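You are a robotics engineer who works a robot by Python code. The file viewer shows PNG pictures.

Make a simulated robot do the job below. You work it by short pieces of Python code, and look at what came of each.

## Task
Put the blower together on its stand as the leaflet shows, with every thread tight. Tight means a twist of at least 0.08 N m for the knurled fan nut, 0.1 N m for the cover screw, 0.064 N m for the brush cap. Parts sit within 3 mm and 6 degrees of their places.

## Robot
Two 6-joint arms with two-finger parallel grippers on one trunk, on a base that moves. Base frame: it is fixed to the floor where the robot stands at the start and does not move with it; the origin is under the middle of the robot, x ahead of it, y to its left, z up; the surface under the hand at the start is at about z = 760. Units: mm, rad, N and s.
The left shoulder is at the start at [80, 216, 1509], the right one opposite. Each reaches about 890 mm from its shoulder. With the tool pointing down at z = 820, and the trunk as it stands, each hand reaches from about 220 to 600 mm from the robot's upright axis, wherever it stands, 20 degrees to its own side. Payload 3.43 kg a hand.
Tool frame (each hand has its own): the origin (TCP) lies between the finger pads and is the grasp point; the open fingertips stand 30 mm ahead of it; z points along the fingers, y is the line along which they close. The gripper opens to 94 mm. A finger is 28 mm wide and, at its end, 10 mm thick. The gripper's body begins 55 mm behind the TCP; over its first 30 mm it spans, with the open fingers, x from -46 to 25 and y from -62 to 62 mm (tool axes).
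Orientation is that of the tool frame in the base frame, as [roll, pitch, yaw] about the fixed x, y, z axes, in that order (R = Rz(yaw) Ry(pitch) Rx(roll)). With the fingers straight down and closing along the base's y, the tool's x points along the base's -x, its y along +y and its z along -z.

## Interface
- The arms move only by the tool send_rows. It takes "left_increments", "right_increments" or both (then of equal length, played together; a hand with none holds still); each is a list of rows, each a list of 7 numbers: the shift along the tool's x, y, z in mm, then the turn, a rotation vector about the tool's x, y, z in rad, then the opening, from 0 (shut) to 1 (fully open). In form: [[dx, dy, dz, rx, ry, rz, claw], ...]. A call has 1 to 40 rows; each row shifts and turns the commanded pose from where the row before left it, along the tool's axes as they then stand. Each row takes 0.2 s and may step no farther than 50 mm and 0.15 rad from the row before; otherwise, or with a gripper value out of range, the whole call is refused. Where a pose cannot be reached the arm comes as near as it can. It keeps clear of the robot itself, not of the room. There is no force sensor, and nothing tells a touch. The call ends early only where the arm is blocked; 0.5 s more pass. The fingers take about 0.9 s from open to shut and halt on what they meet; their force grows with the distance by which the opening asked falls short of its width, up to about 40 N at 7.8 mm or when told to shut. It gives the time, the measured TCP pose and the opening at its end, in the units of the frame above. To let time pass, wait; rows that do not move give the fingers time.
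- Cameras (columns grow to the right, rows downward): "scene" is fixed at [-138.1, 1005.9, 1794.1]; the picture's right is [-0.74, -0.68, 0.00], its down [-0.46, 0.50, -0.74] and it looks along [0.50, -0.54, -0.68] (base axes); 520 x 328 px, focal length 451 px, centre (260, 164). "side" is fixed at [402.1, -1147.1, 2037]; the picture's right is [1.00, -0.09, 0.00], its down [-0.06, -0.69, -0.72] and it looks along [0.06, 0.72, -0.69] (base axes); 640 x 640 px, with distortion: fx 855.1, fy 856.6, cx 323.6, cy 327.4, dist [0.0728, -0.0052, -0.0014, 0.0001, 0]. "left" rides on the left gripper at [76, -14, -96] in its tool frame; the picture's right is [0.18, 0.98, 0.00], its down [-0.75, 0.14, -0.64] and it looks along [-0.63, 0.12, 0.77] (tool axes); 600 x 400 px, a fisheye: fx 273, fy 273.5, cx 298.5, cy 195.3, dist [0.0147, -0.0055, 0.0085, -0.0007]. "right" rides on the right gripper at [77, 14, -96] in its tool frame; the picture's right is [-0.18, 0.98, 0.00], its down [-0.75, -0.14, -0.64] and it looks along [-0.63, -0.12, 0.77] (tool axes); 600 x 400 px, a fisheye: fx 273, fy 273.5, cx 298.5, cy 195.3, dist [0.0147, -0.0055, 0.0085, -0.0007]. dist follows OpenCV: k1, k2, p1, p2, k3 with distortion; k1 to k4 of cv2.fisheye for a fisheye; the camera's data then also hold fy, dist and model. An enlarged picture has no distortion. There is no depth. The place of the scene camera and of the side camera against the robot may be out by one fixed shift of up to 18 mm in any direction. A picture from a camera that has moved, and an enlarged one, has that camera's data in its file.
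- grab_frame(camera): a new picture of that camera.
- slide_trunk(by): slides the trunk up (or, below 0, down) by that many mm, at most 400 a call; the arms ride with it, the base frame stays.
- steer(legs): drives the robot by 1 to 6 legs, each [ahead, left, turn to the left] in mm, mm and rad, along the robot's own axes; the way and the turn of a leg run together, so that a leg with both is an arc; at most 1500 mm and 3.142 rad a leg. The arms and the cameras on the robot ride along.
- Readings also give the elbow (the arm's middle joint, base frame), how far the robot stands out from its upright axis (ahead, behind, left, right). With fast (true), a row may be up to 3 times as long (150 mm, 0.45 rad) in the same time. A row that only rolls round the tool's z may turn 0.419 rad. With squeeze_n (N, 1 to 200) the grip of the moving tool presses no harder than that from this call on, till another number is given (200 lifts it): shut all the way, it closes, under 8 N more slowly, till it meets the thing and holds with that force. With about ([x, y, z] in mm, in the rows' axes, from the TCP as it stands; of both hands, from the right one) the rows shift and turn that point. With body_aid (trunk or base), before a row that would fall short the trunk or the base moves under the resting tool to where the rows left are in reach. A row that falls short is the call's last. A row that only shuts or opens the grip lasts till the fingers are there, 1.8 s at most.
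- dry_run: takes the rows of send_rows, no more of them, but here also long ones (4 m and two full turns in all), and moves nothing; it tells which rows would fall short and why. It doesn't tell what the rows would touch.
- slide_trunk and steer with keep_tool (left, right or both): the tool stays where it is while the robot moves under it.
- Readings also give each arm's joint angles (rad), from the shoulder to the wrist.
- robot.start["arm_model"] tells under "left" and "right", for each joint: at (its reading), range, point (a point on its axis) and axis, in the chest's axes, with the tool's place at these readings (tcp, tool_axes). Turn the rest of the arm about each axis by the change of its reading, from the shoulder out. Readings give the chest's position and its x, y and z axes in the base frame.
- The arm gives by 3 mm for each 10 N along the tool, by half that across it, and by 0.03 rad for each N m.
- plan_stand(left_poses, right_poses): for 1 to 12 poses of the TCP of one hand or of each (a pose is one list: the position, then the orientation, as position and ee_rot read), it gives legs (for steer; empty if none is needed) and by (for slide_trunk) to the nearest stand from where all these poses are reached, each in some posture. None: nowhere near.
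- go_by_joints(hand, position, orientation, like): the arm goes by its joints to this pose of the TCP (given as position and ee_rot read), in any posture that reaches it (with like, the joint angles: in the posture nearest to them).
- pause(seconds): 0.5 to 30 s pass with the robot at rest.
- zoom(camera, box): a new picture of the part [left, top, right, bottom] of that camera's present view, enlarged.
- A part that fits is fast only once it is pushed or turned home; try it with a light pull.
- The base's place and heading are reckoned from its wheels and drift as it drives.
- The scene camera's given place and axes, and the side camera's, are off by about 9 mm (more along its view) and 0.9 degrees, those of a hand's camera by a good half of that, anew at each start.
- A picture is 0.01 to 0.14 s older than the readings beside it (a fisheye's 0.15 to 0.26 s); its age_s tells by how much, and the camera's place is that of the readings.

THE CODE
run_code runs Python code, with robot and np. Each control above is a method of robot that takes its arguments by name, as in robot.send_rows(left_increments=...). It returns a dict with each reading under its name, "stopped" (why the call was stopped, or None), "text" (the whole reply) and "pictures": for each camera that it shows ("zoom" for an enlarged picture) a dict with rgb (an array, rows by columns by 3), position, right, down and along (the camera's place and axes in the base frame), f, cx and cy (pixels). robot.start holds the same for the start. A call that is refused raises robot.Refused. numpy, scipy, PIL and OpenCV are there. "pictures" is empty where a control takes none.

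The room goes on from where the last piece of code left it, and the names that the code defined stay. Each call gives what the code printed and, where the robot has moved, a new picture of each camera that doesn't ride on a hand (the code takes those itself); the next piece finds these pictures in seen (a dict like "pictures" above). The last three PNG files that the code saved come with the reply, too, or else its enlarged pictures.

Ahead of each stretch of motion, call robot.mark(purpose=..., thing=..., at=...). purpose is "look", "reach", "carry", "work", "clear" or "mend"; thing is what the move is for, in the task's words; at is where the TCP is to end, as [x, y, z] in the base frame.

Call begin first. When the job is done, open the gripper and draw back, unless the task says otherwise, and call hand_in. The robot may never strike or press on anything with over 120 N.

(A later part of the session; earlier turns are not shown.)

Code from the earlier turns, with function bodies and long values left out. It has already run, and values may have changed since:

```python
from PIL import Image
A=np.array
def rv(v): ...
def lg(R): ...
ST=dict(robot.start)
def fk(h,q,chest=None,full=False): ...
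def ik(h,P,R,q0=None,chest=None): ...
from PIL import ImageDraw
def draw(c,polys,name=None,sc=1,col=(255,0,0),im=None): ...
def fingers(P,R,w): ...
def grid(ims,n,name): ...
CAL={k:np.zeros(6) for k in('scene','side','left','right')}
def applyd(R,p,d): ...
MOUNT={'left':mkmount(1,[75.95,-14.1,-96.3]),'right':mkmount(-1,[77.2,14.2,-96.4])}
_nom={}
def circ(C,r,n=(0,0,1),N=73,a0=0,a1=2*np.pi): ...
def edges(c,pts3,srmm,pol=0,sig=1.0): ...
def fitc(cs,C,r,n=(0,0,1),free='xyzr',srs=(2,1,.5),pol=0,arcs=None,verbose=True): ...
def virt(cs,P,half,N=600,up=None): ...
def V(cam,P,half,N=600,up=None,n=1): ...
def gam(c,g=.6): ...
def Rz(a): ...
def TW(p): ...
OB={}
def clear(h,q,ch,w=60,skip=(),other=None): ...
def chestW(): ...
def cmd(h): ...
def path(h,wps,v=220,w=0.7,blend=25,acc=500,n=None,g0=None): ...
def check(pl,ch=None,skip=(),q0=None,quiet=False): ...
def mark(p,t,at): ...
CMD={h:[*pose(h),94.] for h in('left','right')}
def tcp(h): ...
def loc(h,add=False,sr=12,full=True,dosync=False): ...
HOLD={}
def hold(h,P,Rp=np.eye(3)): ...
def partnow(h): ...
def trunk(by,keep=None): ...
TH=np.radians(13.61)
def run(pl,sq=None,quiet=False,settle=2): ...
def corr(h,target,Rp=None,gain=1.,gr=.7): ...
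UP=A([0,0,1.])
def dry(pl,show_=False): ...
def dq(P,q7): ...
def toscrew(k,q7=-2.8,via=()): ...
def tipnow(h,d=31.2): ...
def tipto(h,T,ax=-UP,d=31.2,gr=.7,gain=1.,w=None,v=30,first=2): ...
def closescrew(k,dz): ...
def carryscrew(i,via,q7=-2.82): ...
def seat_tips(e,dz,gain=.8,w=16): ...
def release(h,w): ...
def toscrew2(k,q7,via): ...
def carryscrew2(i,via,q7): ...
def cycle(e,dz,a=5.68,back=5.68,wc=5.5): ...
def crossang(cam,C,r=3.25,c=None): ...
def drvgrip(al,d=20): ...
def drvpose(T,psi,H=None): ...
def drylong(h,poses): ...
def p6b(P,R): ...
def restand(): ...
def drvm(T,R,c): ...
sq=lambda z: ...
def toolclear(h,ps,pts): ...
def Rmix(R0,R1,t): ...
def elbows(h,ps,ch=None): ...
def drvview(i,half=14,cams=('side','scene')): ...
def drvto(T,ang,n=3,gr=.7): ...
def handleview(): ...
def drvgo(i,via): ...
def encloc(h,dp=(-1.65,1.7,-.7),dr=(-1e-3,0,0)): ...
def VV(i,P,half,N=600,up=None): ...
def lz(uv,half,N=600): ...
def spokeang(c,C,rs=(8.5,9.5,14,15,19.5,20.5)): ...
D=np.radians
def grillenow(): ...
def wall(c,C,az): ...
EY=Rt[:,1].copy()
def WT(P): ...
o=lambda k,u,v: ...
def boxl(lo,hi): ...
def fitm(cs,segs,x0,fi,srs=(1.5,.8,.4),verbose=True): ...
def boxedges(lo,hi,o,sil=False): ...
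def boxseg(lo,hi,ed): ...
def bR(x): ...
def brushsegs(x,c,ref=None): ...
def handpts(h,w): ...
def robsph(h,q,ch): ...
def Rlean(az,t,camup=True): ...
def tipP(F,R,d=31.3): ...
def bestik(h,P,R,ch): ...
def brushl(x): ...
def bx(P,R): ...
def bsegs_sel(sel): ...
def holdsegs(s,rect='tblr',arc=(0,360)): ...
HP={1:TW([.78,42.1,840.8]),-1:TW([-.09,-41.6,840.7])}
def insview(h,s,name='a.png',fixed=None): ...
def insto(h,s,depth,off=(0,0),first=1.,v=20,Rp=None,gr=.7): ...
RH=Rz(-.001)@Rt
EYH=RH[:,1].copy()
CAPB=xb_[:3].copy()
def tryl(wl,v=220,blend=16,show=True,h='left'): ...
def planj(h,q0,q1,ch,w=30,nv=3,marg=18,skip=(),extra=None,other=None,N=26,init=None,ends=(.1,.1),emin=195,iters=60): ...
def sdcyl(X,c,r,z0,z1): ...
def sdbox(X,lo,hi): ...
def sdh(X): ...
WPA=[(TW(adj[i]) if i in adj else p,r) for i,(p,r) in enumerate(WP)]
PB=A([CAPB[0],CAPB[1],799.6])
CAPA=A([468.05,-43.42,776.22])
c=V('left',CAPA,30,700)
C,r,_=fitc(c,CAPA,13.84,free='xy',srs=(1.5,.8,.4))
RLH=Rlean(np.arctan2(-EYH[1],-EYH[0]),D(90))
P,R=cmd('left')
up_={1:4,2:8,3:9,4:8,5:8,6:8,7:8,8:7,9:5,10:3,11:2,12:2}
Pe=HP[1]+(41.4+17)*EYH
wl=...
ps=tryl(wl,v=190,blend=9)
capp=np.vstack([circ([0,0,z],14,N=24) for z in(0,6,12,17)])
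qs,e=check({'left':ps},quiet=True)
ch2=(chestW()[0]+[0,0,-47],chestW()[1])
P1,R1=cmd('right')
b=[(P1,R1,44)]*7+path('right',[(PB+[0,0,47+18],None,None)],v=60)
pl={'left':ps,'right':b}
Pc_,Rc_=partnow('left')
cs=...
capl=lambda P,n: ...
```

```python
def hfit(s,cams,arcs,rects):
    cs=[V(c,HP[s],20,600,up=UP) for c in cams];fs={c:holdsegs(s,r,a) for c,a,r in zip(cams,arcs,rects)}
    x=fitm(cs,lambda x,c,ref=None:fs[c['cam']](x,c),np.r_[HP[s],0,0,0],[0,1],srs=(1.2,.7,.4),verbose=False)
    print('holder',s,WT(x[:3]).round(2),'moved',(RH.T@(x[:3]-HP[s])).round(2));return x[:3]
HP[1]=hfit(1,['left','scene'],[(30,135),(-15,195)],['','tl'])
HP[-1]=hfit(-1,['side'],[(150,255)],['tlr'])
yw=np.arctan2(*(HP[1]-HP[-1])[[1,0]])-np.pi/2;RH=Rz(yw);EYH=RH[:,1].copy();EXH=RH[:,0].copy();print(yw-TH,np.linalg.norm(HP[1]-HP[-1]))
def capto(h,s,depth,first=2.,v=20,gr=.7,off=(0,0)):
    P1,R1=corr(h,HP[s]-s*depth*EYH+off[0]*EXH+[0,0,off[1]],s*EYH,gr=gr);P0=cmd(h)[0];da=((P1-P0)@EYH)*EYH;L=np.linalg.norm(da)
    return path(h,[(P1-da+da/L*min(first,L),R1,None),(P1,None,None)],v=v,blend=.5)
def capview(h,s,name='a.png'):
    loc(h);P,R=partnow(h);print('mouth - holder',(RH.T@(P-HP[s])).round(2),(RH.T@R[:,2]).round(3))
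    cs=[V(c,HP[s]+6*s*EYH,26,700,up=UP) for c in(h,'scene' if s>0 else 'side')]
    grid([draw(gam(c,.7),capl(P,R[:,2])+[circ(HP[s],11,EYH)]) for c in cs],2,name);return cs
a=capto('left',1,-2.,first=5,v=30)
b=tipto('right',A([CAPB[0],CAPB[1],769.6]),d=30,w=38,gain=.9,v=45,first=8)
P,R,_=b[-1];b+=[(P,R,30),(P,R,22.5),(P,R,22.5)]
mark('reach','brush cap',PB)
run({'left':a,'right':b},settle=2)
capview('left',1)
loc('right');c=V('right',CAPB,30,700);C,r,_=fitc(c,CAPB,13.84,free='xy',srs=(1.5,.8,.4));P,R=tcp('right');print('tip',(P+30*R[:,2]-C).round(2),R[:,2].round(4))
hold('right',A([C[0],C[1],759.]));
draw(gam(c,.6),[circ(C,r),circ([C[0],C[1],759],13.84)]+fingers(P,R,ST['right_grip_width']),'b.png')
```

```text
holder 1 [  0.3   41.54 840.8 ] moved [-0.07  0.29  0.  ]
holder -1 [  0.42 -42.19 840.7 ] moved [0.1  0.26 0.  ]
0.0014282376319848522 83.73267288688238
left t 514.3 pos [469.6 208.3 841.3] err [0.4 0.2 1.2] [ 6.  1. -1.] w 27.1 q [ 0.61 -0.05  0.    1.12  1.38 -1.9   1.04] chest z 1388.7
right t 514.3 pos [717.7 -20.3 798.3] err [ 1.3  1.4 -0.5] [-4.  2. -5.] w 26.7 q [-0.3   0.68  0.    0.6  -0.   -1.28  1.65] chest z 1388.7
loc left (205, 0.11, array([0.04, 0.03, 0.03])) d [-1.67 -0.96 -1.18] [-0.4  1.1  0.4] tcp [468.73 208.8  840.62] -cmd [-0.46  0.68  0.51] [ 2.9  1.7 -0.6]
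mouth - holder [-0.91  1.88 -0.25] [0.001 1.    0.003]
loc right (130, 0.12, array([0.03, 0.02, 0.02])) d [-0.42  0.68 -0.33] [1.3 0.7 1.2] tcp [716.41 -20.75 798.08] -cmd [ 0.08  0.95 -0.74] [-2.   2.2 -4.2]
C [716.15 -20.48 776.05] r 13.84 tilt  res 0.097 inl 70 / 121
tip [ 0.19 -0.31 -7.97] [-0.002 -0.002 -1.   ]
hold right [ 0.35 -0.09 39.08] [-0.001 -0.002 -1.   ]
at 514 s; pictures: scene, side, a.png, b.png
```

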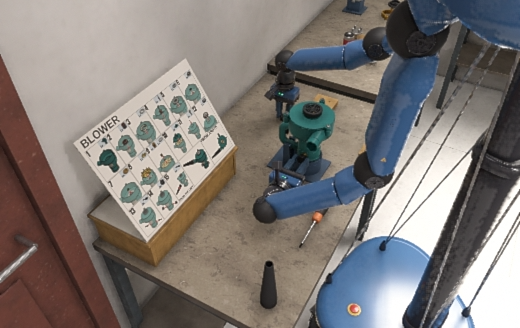

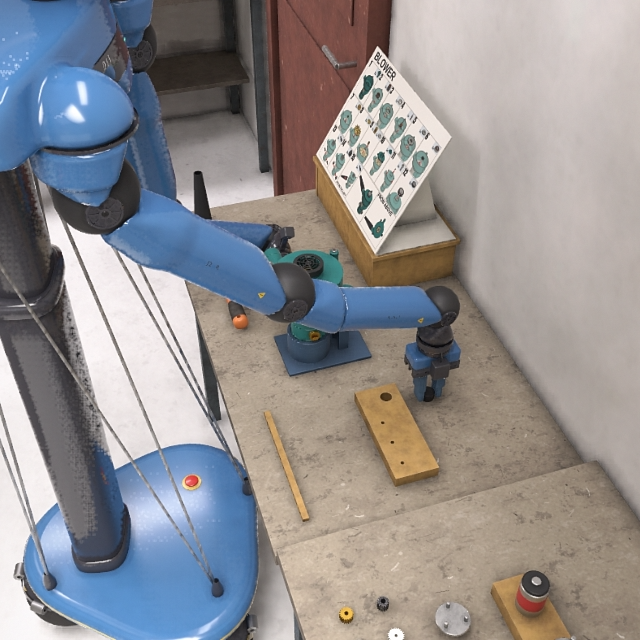

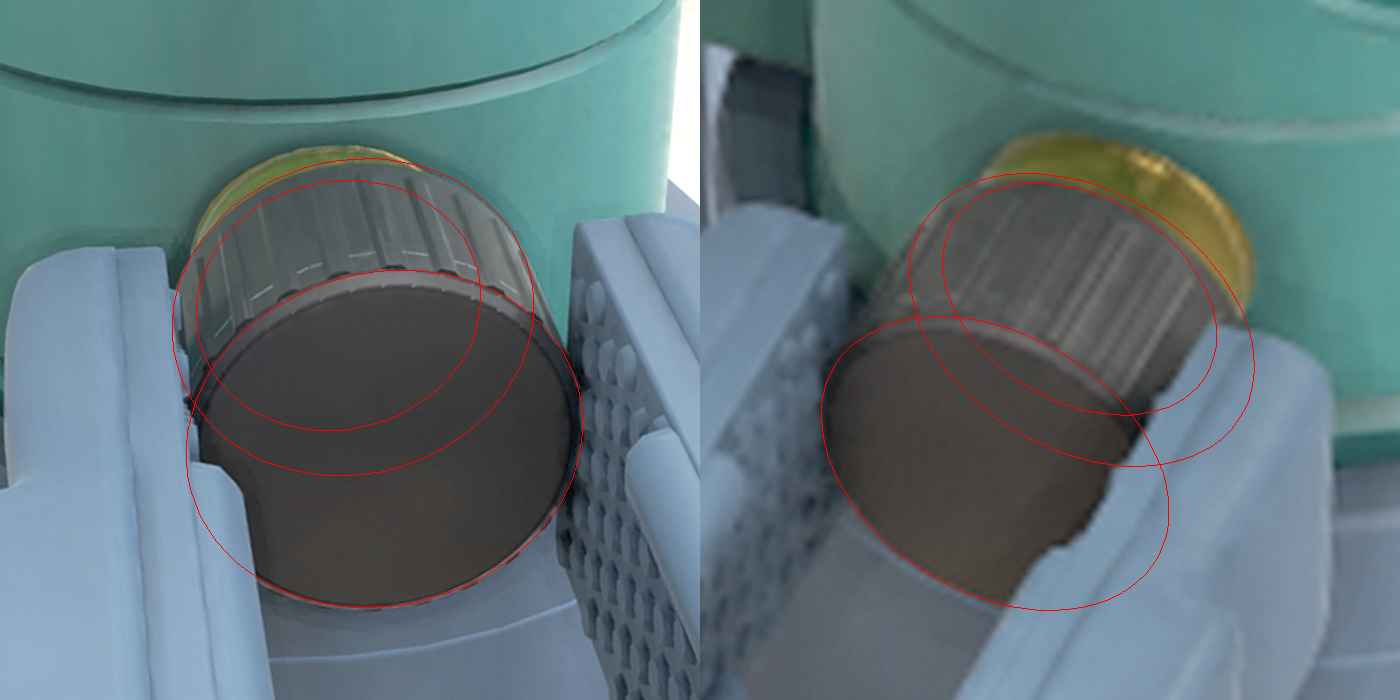

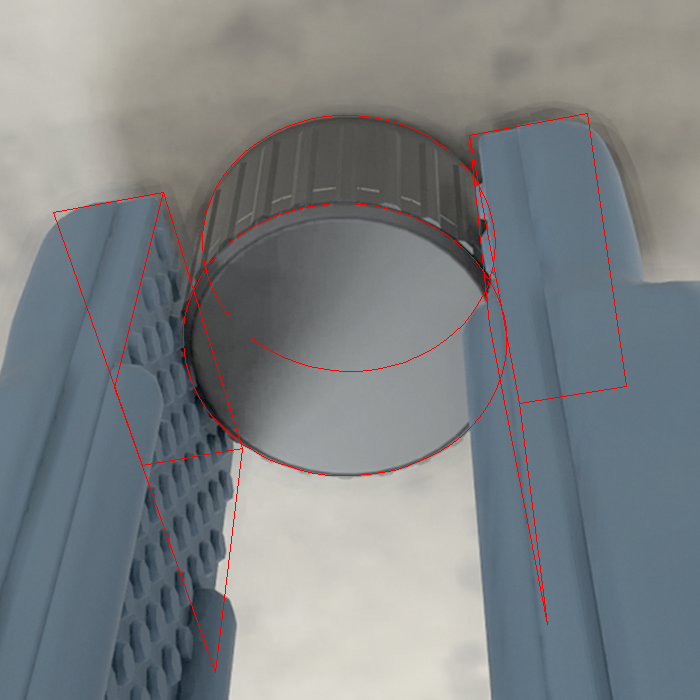

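```python
OB.pop('capB')
RRH=Rlean(np.arctan2(EYH[1],EYH[0]),D(90))
P1,R1=cmd('right');Pe=HP[-1]-(39.1+11)*EYH
wr=[(P1+[0,0,42],None,None),(TW([85,-165,862]),Rmix(R1,RRH,.5),None),(Pe-28*EYH+[0,0,3],RRH,None),(Pe,None,None)]
b=tryl(wr,h='right',v=200,blend=12);print(toolclear('right',b,capp))
a=capto('left',1,2.2,first=.8,v=8)
mark('carry','brush cap',Pe)
run({'left':a,'right':b},settle=3)
capview('left',1);capview('right',-1,'b.png');
```

```text
right rows 15 ikerr (0.0, 14) margin (0.24, 5) dq 0.17 q [-0.06  0.24  0.    0.75  1.47 -1.72  0.98] {'housing': (18, 14), 'block': (28, 12), 'tails': (12, 14), 'table_arm': (38, 14), 'table': (18, 0)}
min elbow radius 289 every row is in reach
{'housing': np.float64(10.1), 'block': np.float64(27.5), 'tails': np.float64(8.1), 'table': np.float64(10.7)}
left t 518.0 pos [471.3 204.4 839.8] err [ 0.3  0.1 -0.5] [-1. -5. -2.] w 27.1 q [ 0.6  -0.04  0.    1.11  1.4  -1.89  1.03] chest z 1388.8
right t 518.0 pos [511.1  38.  839.9] err [-0.3  1.1 -0.8] [-2.  2. -3.] w 26.7 q [-0.06  0.24  0.    0.74  1.48 -1.71  0.98] chest z 1388.8
loc left (192, 0.12, array([0.04, 0.03, 0.03])) d [-0.74 -1.08 -2.47] [-1.8 -0.1  0.2] tcp [470.63 205.36 840.73] -cmd [-0.39  1.    0.46] [-3.  -4.4 -3.2]
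mouth - holder [ 0.04 -1.91  0.25] [ 0.003  1.    -0.006]
loc right (143, 0.13, array([0.04, 0.04, 0.03])) d [ 0.06 -2.36 -0.18] [ 3.  -1.3 -0.5] tcp [510.46  36.53 838.45] -cmd [-0.91 -0.34 -2.25] [ 1.5  0.5 -1.5]
mouth - holder [ -1.   -11.13  -1.84] [-0.004 -1.    -0.003]
at 518 s; pictures: scene, side, a.png, b.png
```

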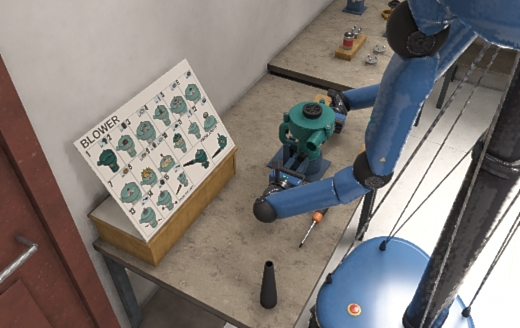

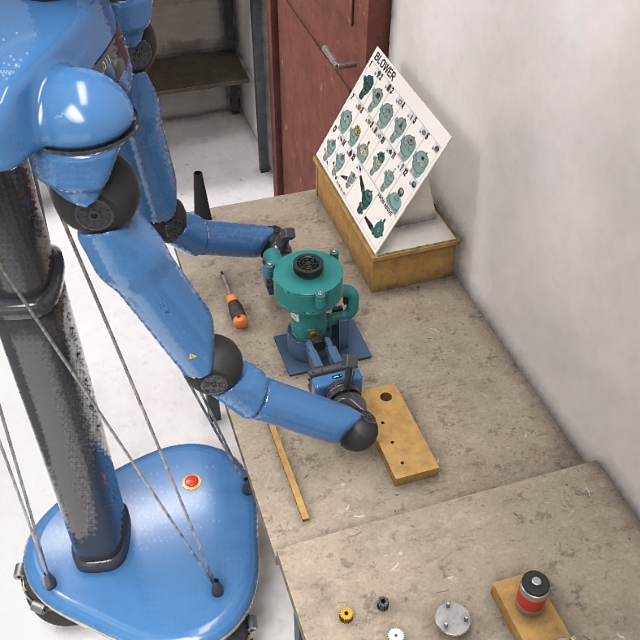

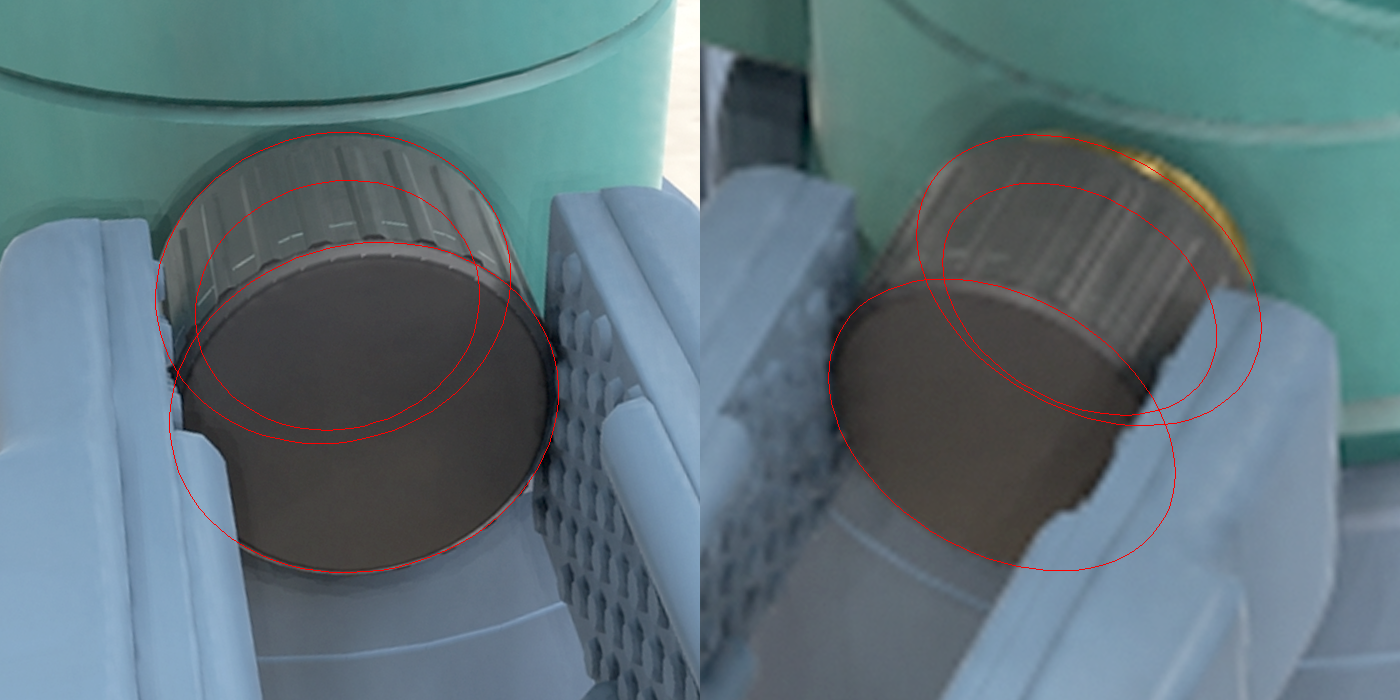

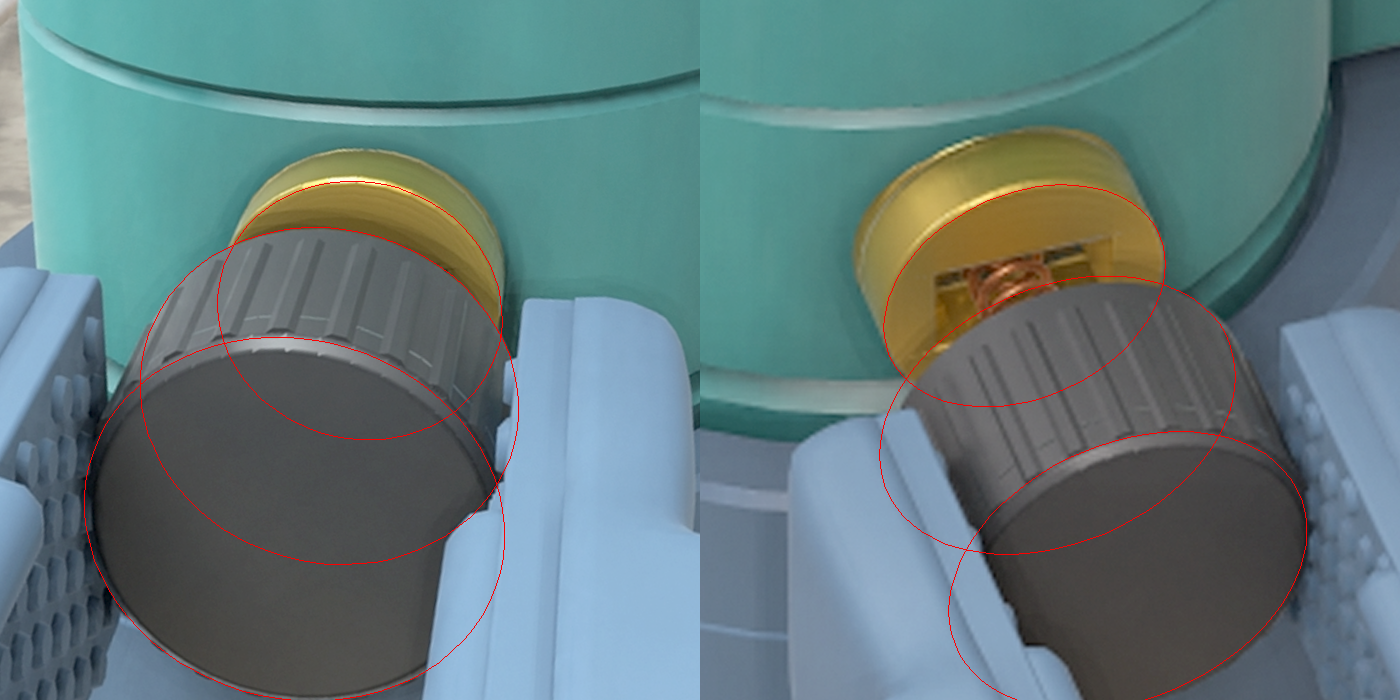

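```python
P,R=cmd('left');a=[(P-EYH*t,R,22.5) for t in(.5,1.3,2.0)]
b=capto('right',-1,-1.2,first=3.5,v=18)
mark('work','brush cap',P-4*EYH)
run({'left':a,'right':b},settle=3)
capview('left',1);capview('right',-1,'b.png');
```

```text
left t 519.5 pos [471.4 204.3 839.8] err [-0.1  1.9 -0.5] [ 1. -3. -5.] w 27.1 q [ 0.59 -0.04  0.    1.11  1.4  -1.88  1.03] chest z 1389.7
right t 519.5 pos [510.8  48.7 842.9] err [0.7 1.9 0.3] [ 0.  1. -4.] w 26.7 q [-0.09  0.23  0.    0.77  1.49 -1.69  1.  ] chest z 1389.7
loc left (197, 0.11, array([0.04, 0.03, 0.03])) d [-0.71 -1.1  -2.52] [-1.9 -0.2  0.1] tcp [470.68 205.27 840.74] -cmd [-0.81  2.85  0.47] [-2.7 -4.6 -3.1]
mouth - holder [ 0.07 -2.    0.25] [ 0.003  1.    -0.006]
loc right (88, 0.11, array([0.08, 0.04, 0.05])) d [ 0.4  -3.04 -1.64] [ 1.1 -0.4 -1.5] tcp [509.86  47.53 841.62] -cmd [-0.23  0.75 -0.99] [ 2.9  1.1 -3.9]
mouth - holder [ 1.01 -0.3   1.33] [-0.004 -1.    -0.002]
at 520 s; pictures: scene, side, a.png, b.png
```

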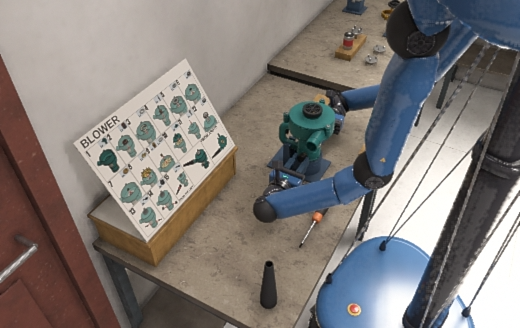

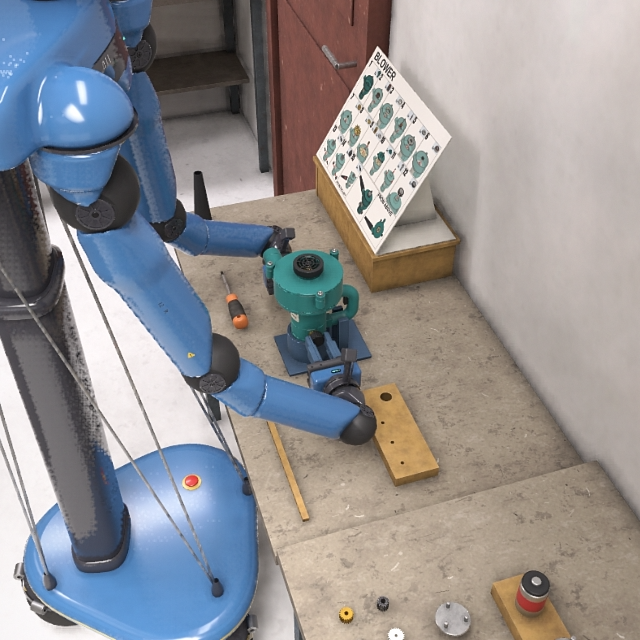

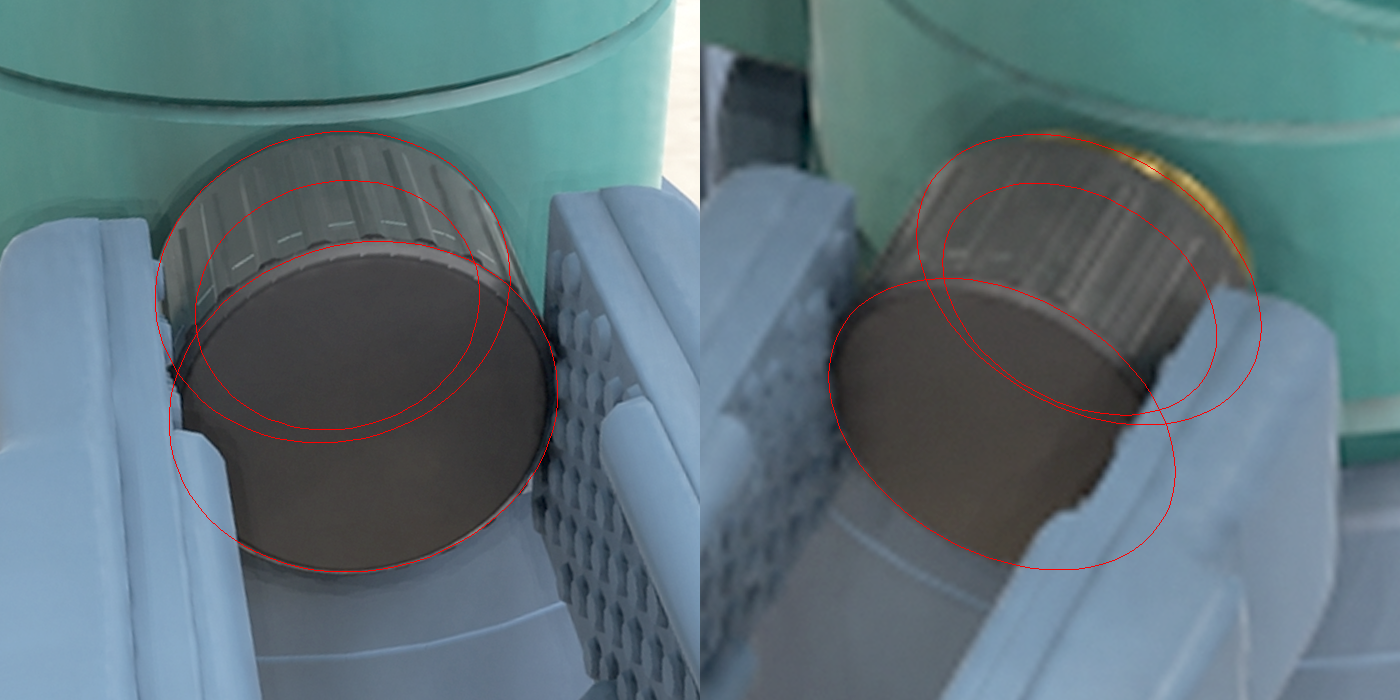

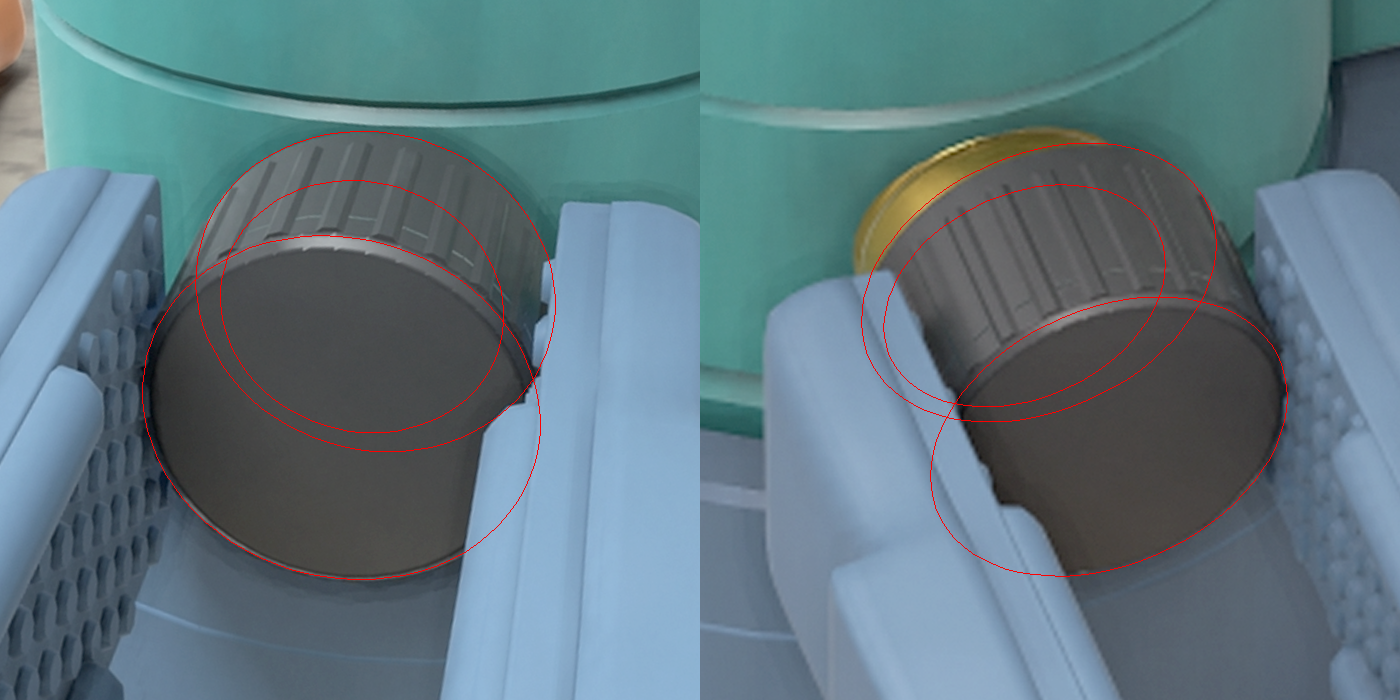

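```python
P,R=cmd('right');d=-.9*EXH+[0,0,-1.2]
b=[(P+d*.6,R,22.5),(P+d,R,22.5),(P+d+1.0*EYH,R,22.5),(P+d+2.4*EYH,R,22.5),(P+d+3.6*EYH,R,22.5)]
run({'right':b},settle=3)
capview('right',-1,'b.png');loc('left');print((RH.T@(partnow('left')[0]-HP[1])).round(2))
# roll limits
for h in('left','right'):
    P,R=cmd(h);q=A(ST[h+'_joint angles']);o=[]
    for a_ in(-125,-115,-105,-95,95,105,115,125):
        qq=q.copy();qq[6]+=D(a_);c=clear(h,qq,chestW(),38,skip=('housing','tails'));k=min(c,key=c.get);o.append((a_,k,round(c[k]),round(qq[6],2)))
    print(h,o)
    print(lg(fk(h,q,chestW())[1].T@fk(h,q+[0,0,0,0,0,0,.1],chestW())[1]))
```

```text
right t 521.2 pos [508.9  51.2 840.9] err [ 0.5  1.1 -0.5] [ 1.  1. -4.] w 26.7 q [-0.1   0.23  0.    0.77  1.5  -1.68  0.99] chest z 1389.8
loc right (128, 0.14, array([0.04, 0.04, 0.03])) d [-0.21 -2.78 -0.09] [ 1.9 -0.8  1.1] tcp [507.74  49.7  840.39] -cmd [-0.62 -0.36 -1.02] [ 2.1 -0.  -4.9]
mouth - holder [-0.49  2.31  0.05] [-0.005 -1.    -0.001]
loc left (199, 0.11, array([0.04, 0.03, 0.03])) d [-0.79 -1.1  -2.42] [-1.6 -0.2  0.3] tcp [470.75 205.04 840.76] -cmd [-0.74  2.62  0.5 ] [-2.7 -4.4 -4.2]
[ 0.05 -2.25  0.27]
left [(-125, 'driver', 16, np.float64(-1.15)), (-115, 'table', 15, np.float64(-0.97)), (-105, 'table', 15, np.float64(-0.8)), (-95, 'table', 18, np.float64(-0.63)), (95, 'table', 18, np.float64(2.69)), (105, 'table', 15, np.float64(2.87)), (115, 'table', 10, np.float64(3.04)), (125, 'table', -3, np.float64(3.21))]
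[-0.   0.  -0.1]
right [(-125, 'block', 12, np.float64(-1.19)), (-115, 'block', 10, np.float64(-1.01)), (-105, 'block', 7, np.float64(-0.84)), (-95, 'block', 14, np.float64(-0.67)), (95, 'table', 19, np.float64(2.65)), (105, 'block', 3, np.float64(2.83)), (115, 'block', 1, np.float64(3.0)), (125, 'table', -1, np.float64(3.17))]
[-0.  -0.   0.1]
at 521 s; pictures: scene, side, b.png
```

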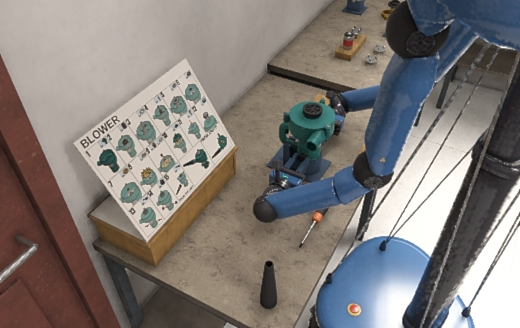

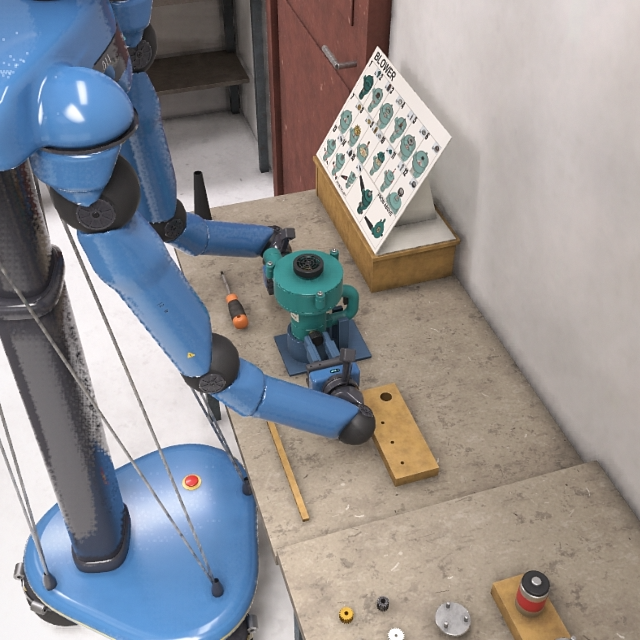

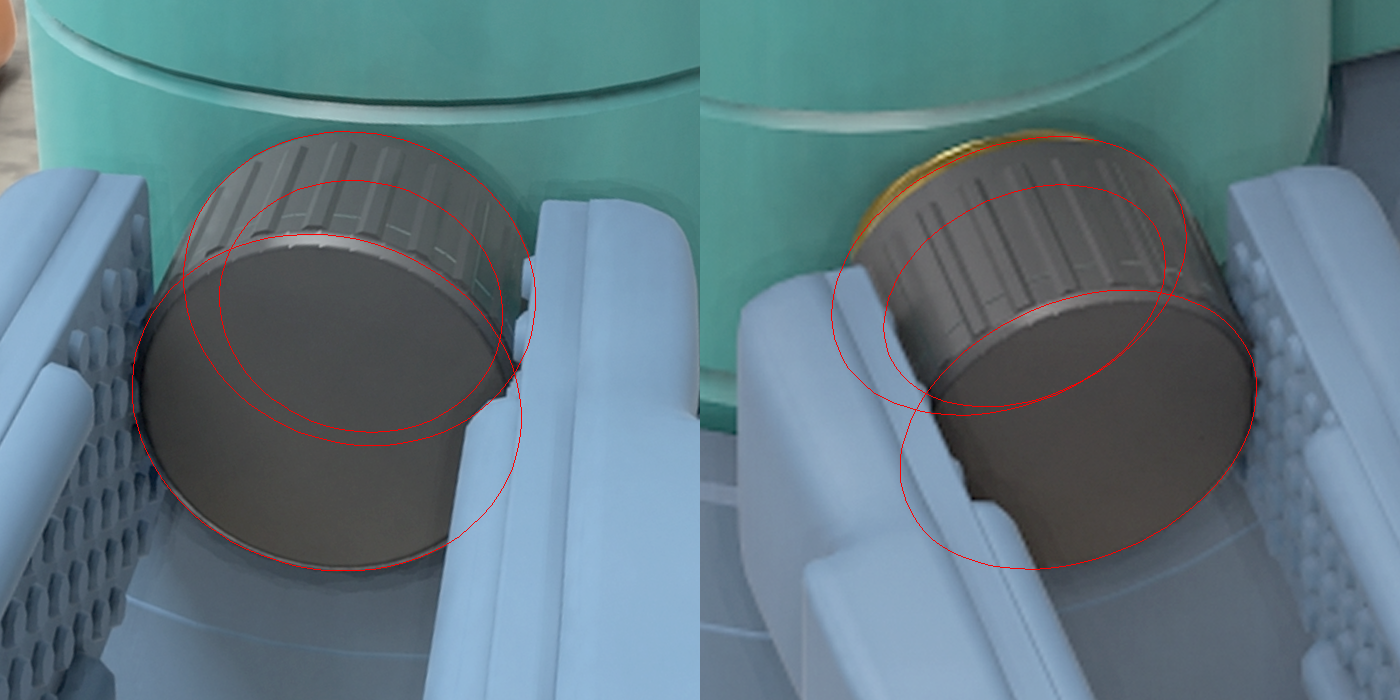

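```python
R0H={h:cmd(h)[1] for h in('left','right')};PHI={'left':0.,'right':0.}
def rollto(h,phi,g=None,adv=0.,P0=None,phi0=None,stepa=.38):
    "pure roll to the angle phi (deg, clockwise from camera up), advancing along the tool by adv"
    P=cmd(h)[0] if P0 is None else P0;f0=PHI[h] if phi0 is None else phi0;a=D(phi-f0);g=CMD[h][2] if g is None else g
    n=int(np.ceil(abs(a)/stepa))+1;w=np.ones(n);w[0]=w[-1]=.5;t=np.cumsum(w)/w.sum()
    return [(P+R0H[h][:,2]*adv*x,R0H[h]@rv([0,0,D(f0)+a*x]),g) for x in t]
PL=cmd('left')[0];PR=cmd('right')[0]
a=rollto('left',-100)+rollto('left',110,phi0=-100,adv=.3)
b=rollto('right',-110,adv=.6);b+=rollto('right',90,phi0=-110,P0=b[-1][0],adv=.6)
print(len(a),len(b));print(dry({'left':a,'right':b})['text'][:200])
```

```text
17 18
every row is in reach
at 521 s; pictures: scene, side
```

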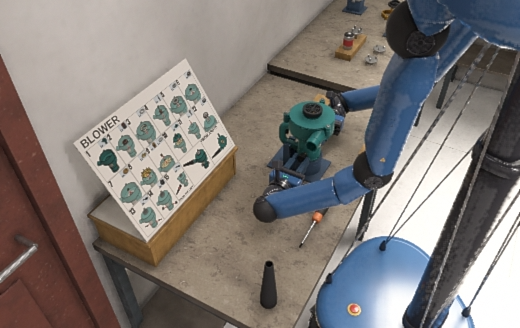

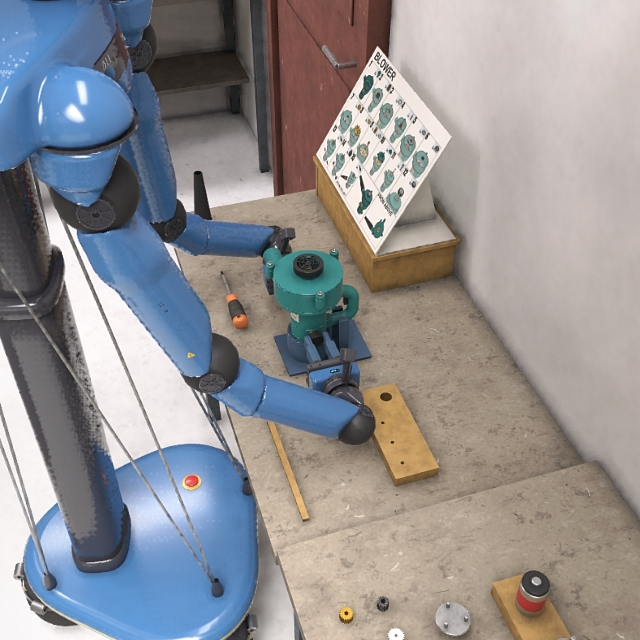

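```python
mark('work','brush cap',PL)
run({'left':a,'right':b},settle=4);PHI={'left':110.,'right':90.}
for h,s in(('left',1),('right',-1)):
    loc(h);P,R=partnow(h);print(h,'mouth - holder',(RH.T@(P-HP[s])).round(2),(RH.T@R[:,2]).round(3))
ims=[]
for h,s in(('left',1),('right',-1)):
    P,R=partnow(h)
    for c in(h,'scene' if s>0 else 'side'):
        c=V(c,HP[s]+3*s*EYH,30,700,up=UP);ims.append(draw(gam(c,.7),[circ(P,13.84,R[:,2]),circ(HP[s]-s*6*EYH,11,EYH)]))
grid(ims,2,'a.png')
```

```text
left t 525.7 pos [471.3 202.1 842.2] err [-0.3 -0.   1.9] [ 2. -1. -1.] w 26.6 q [ 0.59 -0.05  0.    1.12  1.4  -1.88 -0.88] chest z 1389.2
right t 525.7 pos [507.8  54.5 841.6] err [-0.3  3.3  0.2] [1. 7. 2.] w 26.7 q [-0.1   0.24  0.    0.76  1.5  -1.68  2.57] chest z 1389.2
loc left (11, 0.23, array([0.16, 0.12, 0.11])) d [-2.15 -0.22 -2.25] [-2.3 -5.3  0.1] tcp [469.91 202.66 840.91] -cmd [-1.65  0.54  0.65] [-1.9 -5.1 -1.4]
left mouth - holder [-0.66 -4.36  0.2 ] [-0.01   1.    -0.005]
loc right (11, 0.12, array([0.19, 0.29, 0.15])) d [ 1.09 -2.22 -1.18] [-3.2 -0.1  1.3] tcp [508.05  51.17 840.71] -cmd [-0.03 -0.05 -0.69] [-0.4  7.6  2.2]
right mouth - holder [0.32 3.67 0.09] [ 0.004 -1.     0.003]
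at 526 s; pictures: scene, side, a.png
```

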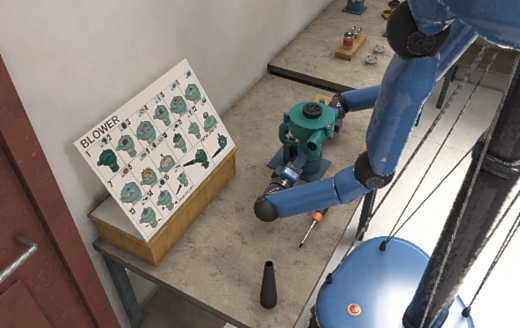

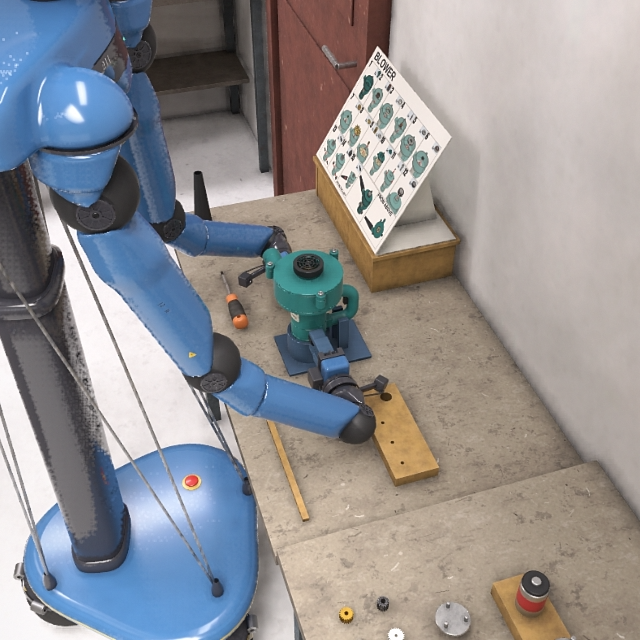

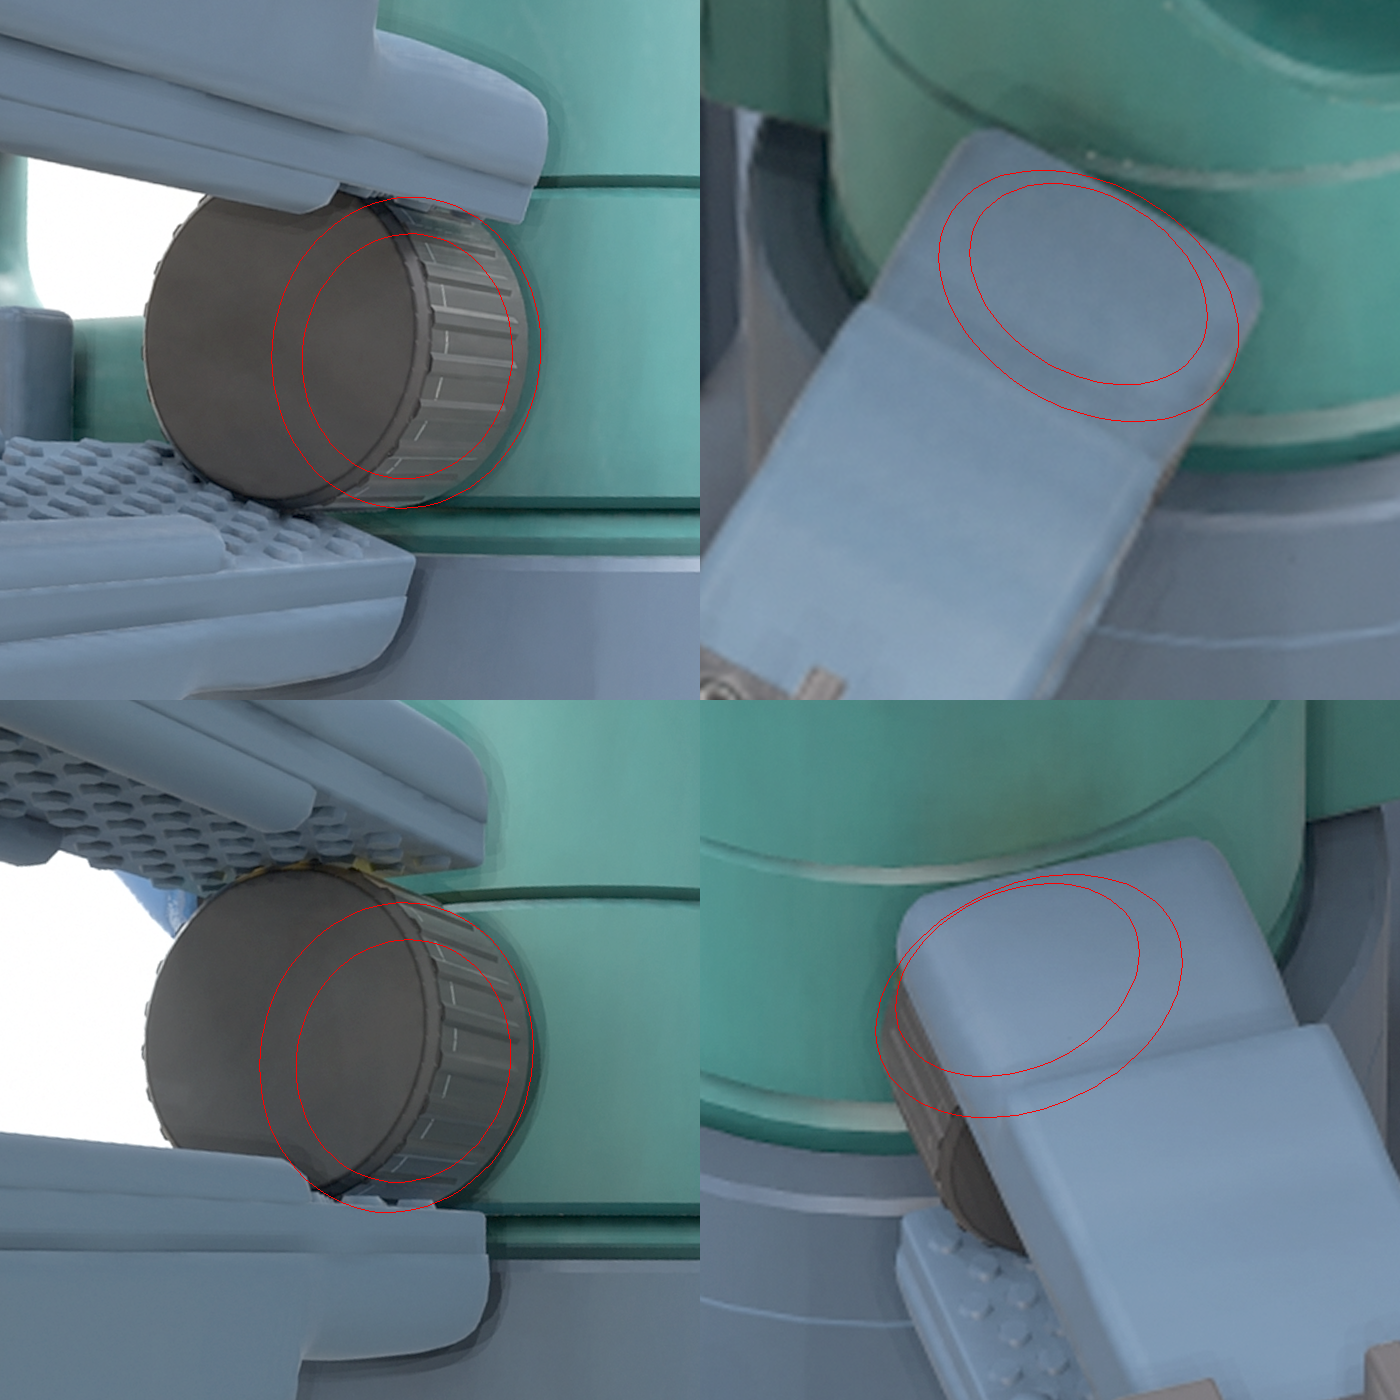

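```python
def capfit(h,s,cs,arcs=None,show=True):
    P,R=partnow(h);n=R[:,2];e1=np.cross([0,0,1],n);e1/=np.linalg.norm(e1)
    C,r,n2=fitc(cs,P+17.2*n,13.84,n,free='xyz',srs=(2,1,.5),arcs=arcs,verbose=False)
    p,Rr=tcp(h);print(h,'mouth in tool',(Rr.T@(C-17.2*n-p)).round(2),'mouth - holder',(RH.T@(C-17.2*n-HP[s])).round(2));return C,n
ims=[]
for h,s in(('left',1),('right',-1)):
    P,R=partnow(h);c=V(h,HP[s]+8*s*EYH,22,850,up=UP);p,Rr=tcp(h)
    # one unknown: the shift along the tool axis
    best=[]
    for dz in np.arange(-3,1.01,.1):
        o=0
        for z,r,a0,a1 in((18.0,13.05,-65,65),(18.0,13.05,125,235),(0.3,13.7,-60,60)):
            t=np.radians(np.linspace(a0,a1,60));X=p+(np.c_[r*np.cos(t),r*np.sin(t),0*t]+[HOLD[h][0][0],HOLD[h][0][1],HOLD[h][0][2]+dz-z])@Rr.T
            e,nn,w,ok,ppm=edges(c,X,.12);o+=w.mean()
        best.append((o,dz))
    dz=max(best)[1];print(h,'slid',round(dz,2),'mouth - holder',(RH.T@(P+dz*Rr[:,2]-HP[s])).round(2))
    Q=P+dz*Rr[:,2];n=R[:,2]
    ims.append(draw(gam(c,.6),[circ(Q+.3*n,13.7,n),circ(Q+18*n,13.05,n)]))
grid(ims,2,'a.png')
```

```text
left slid -2.0 mouth - holder [-0.67 -2.36  0.18]
right slid -1.1 mouth - holder [0.33 2.57 0.09]
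at 526 s; pictures: a.png
```

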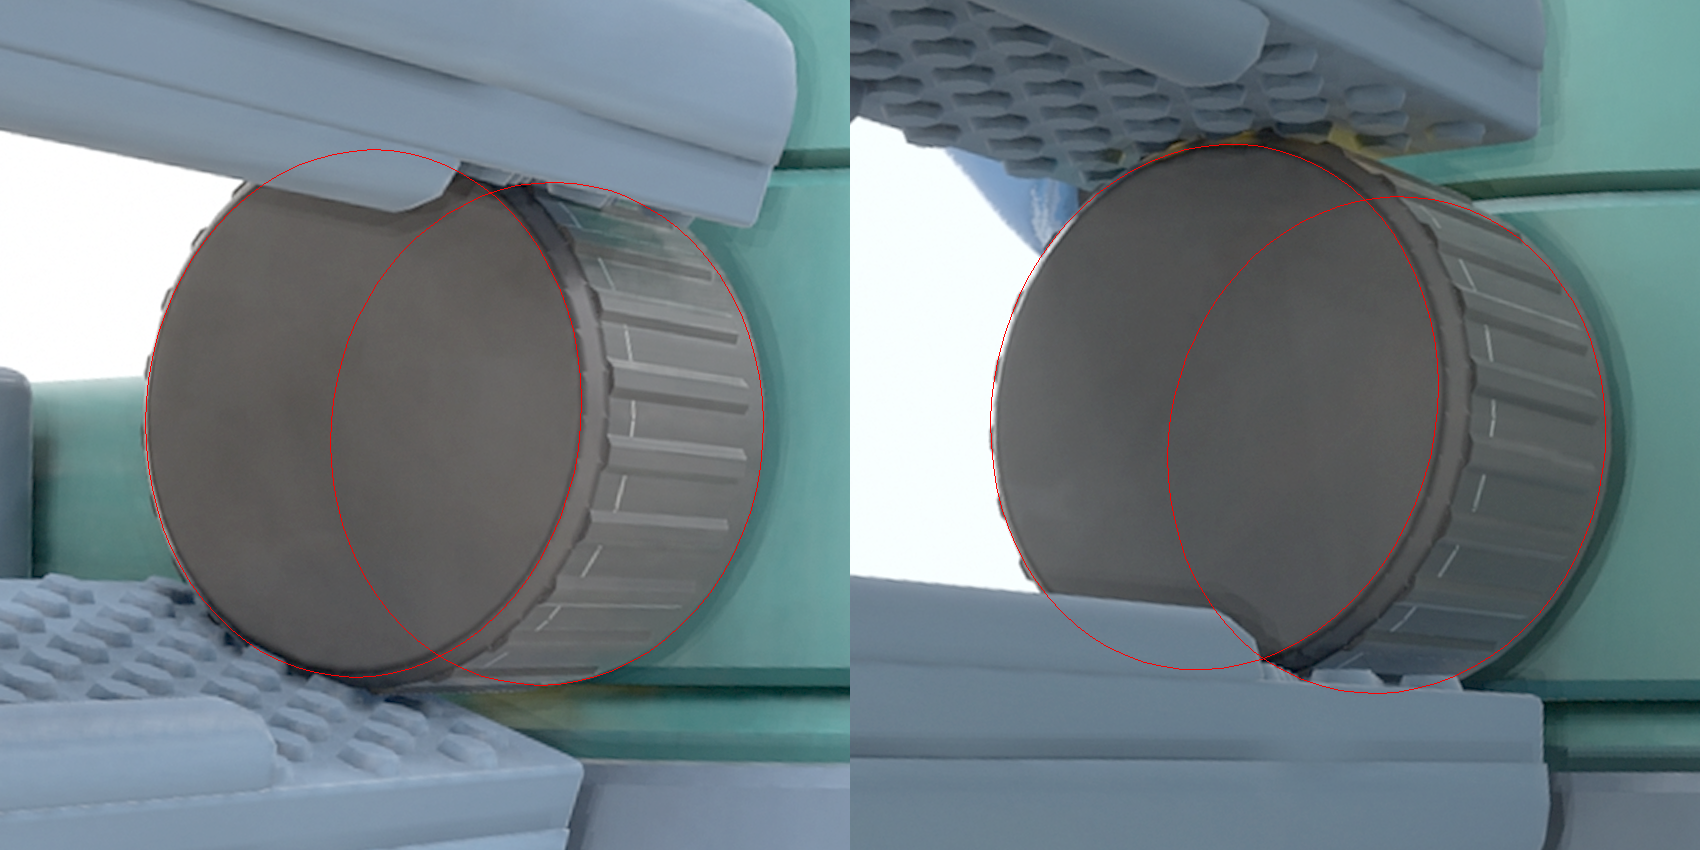

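```python
print([k for k in _nom if k[1]>517])
import json,glob,re
fs=sorted(glob.glob('pics/*.json'),key=lambda f:int(re.findall(r'\d+',f)[0]))[-75:]
print(json.load(open(fs[-1])))
def toolcam(raw,h):
    "camera in the tool frame"
    Rm,pm=MOUNT[h];R,p=applyd(Rm,pm,CAL[h]);o=dict(raw);o.update(position=p,right=R[:,0],down=R[:,1],along=R[:,2],cx=raw['cx']-.5,cy=raw['cy']-.5);return o
ims=[]
for h in('left','right'):
    for k in sorted(k for k in _nom if k[0]==h and k[1]>517)[-3:]:
        c=toolcam(_nom[k],h);ims.append(Image.fromarray(gam(virt(c,[0,0,31],20,450,up=[1,0,0]),.6)['rgb']));ImageDraw.Draw(ims[-1]).text((4,4),str(k),fill=(255,0,0))
grid(ims,3,'a.png')
```

```text
[('left', 518.0), ('right', 518.0), ('left', 519.5), ('right', 519.5), ('right', 521.2), ('left', 521.2), ('left', 525.7), ('right', 525.7)]
{'position': [601.8, -23.6, 826.9], 'right': [-0.1855, -0.0437, -0.9817], 'down': [-0.5728, -0.8069, 0.1442], 'along': [-0.7984, 0.589, 0.1246], 'f': 1563.8, 'cx': 349.8, 'cy': 540.0, 'age_s': 0.228}
at 526 s; pictures: a.png
```

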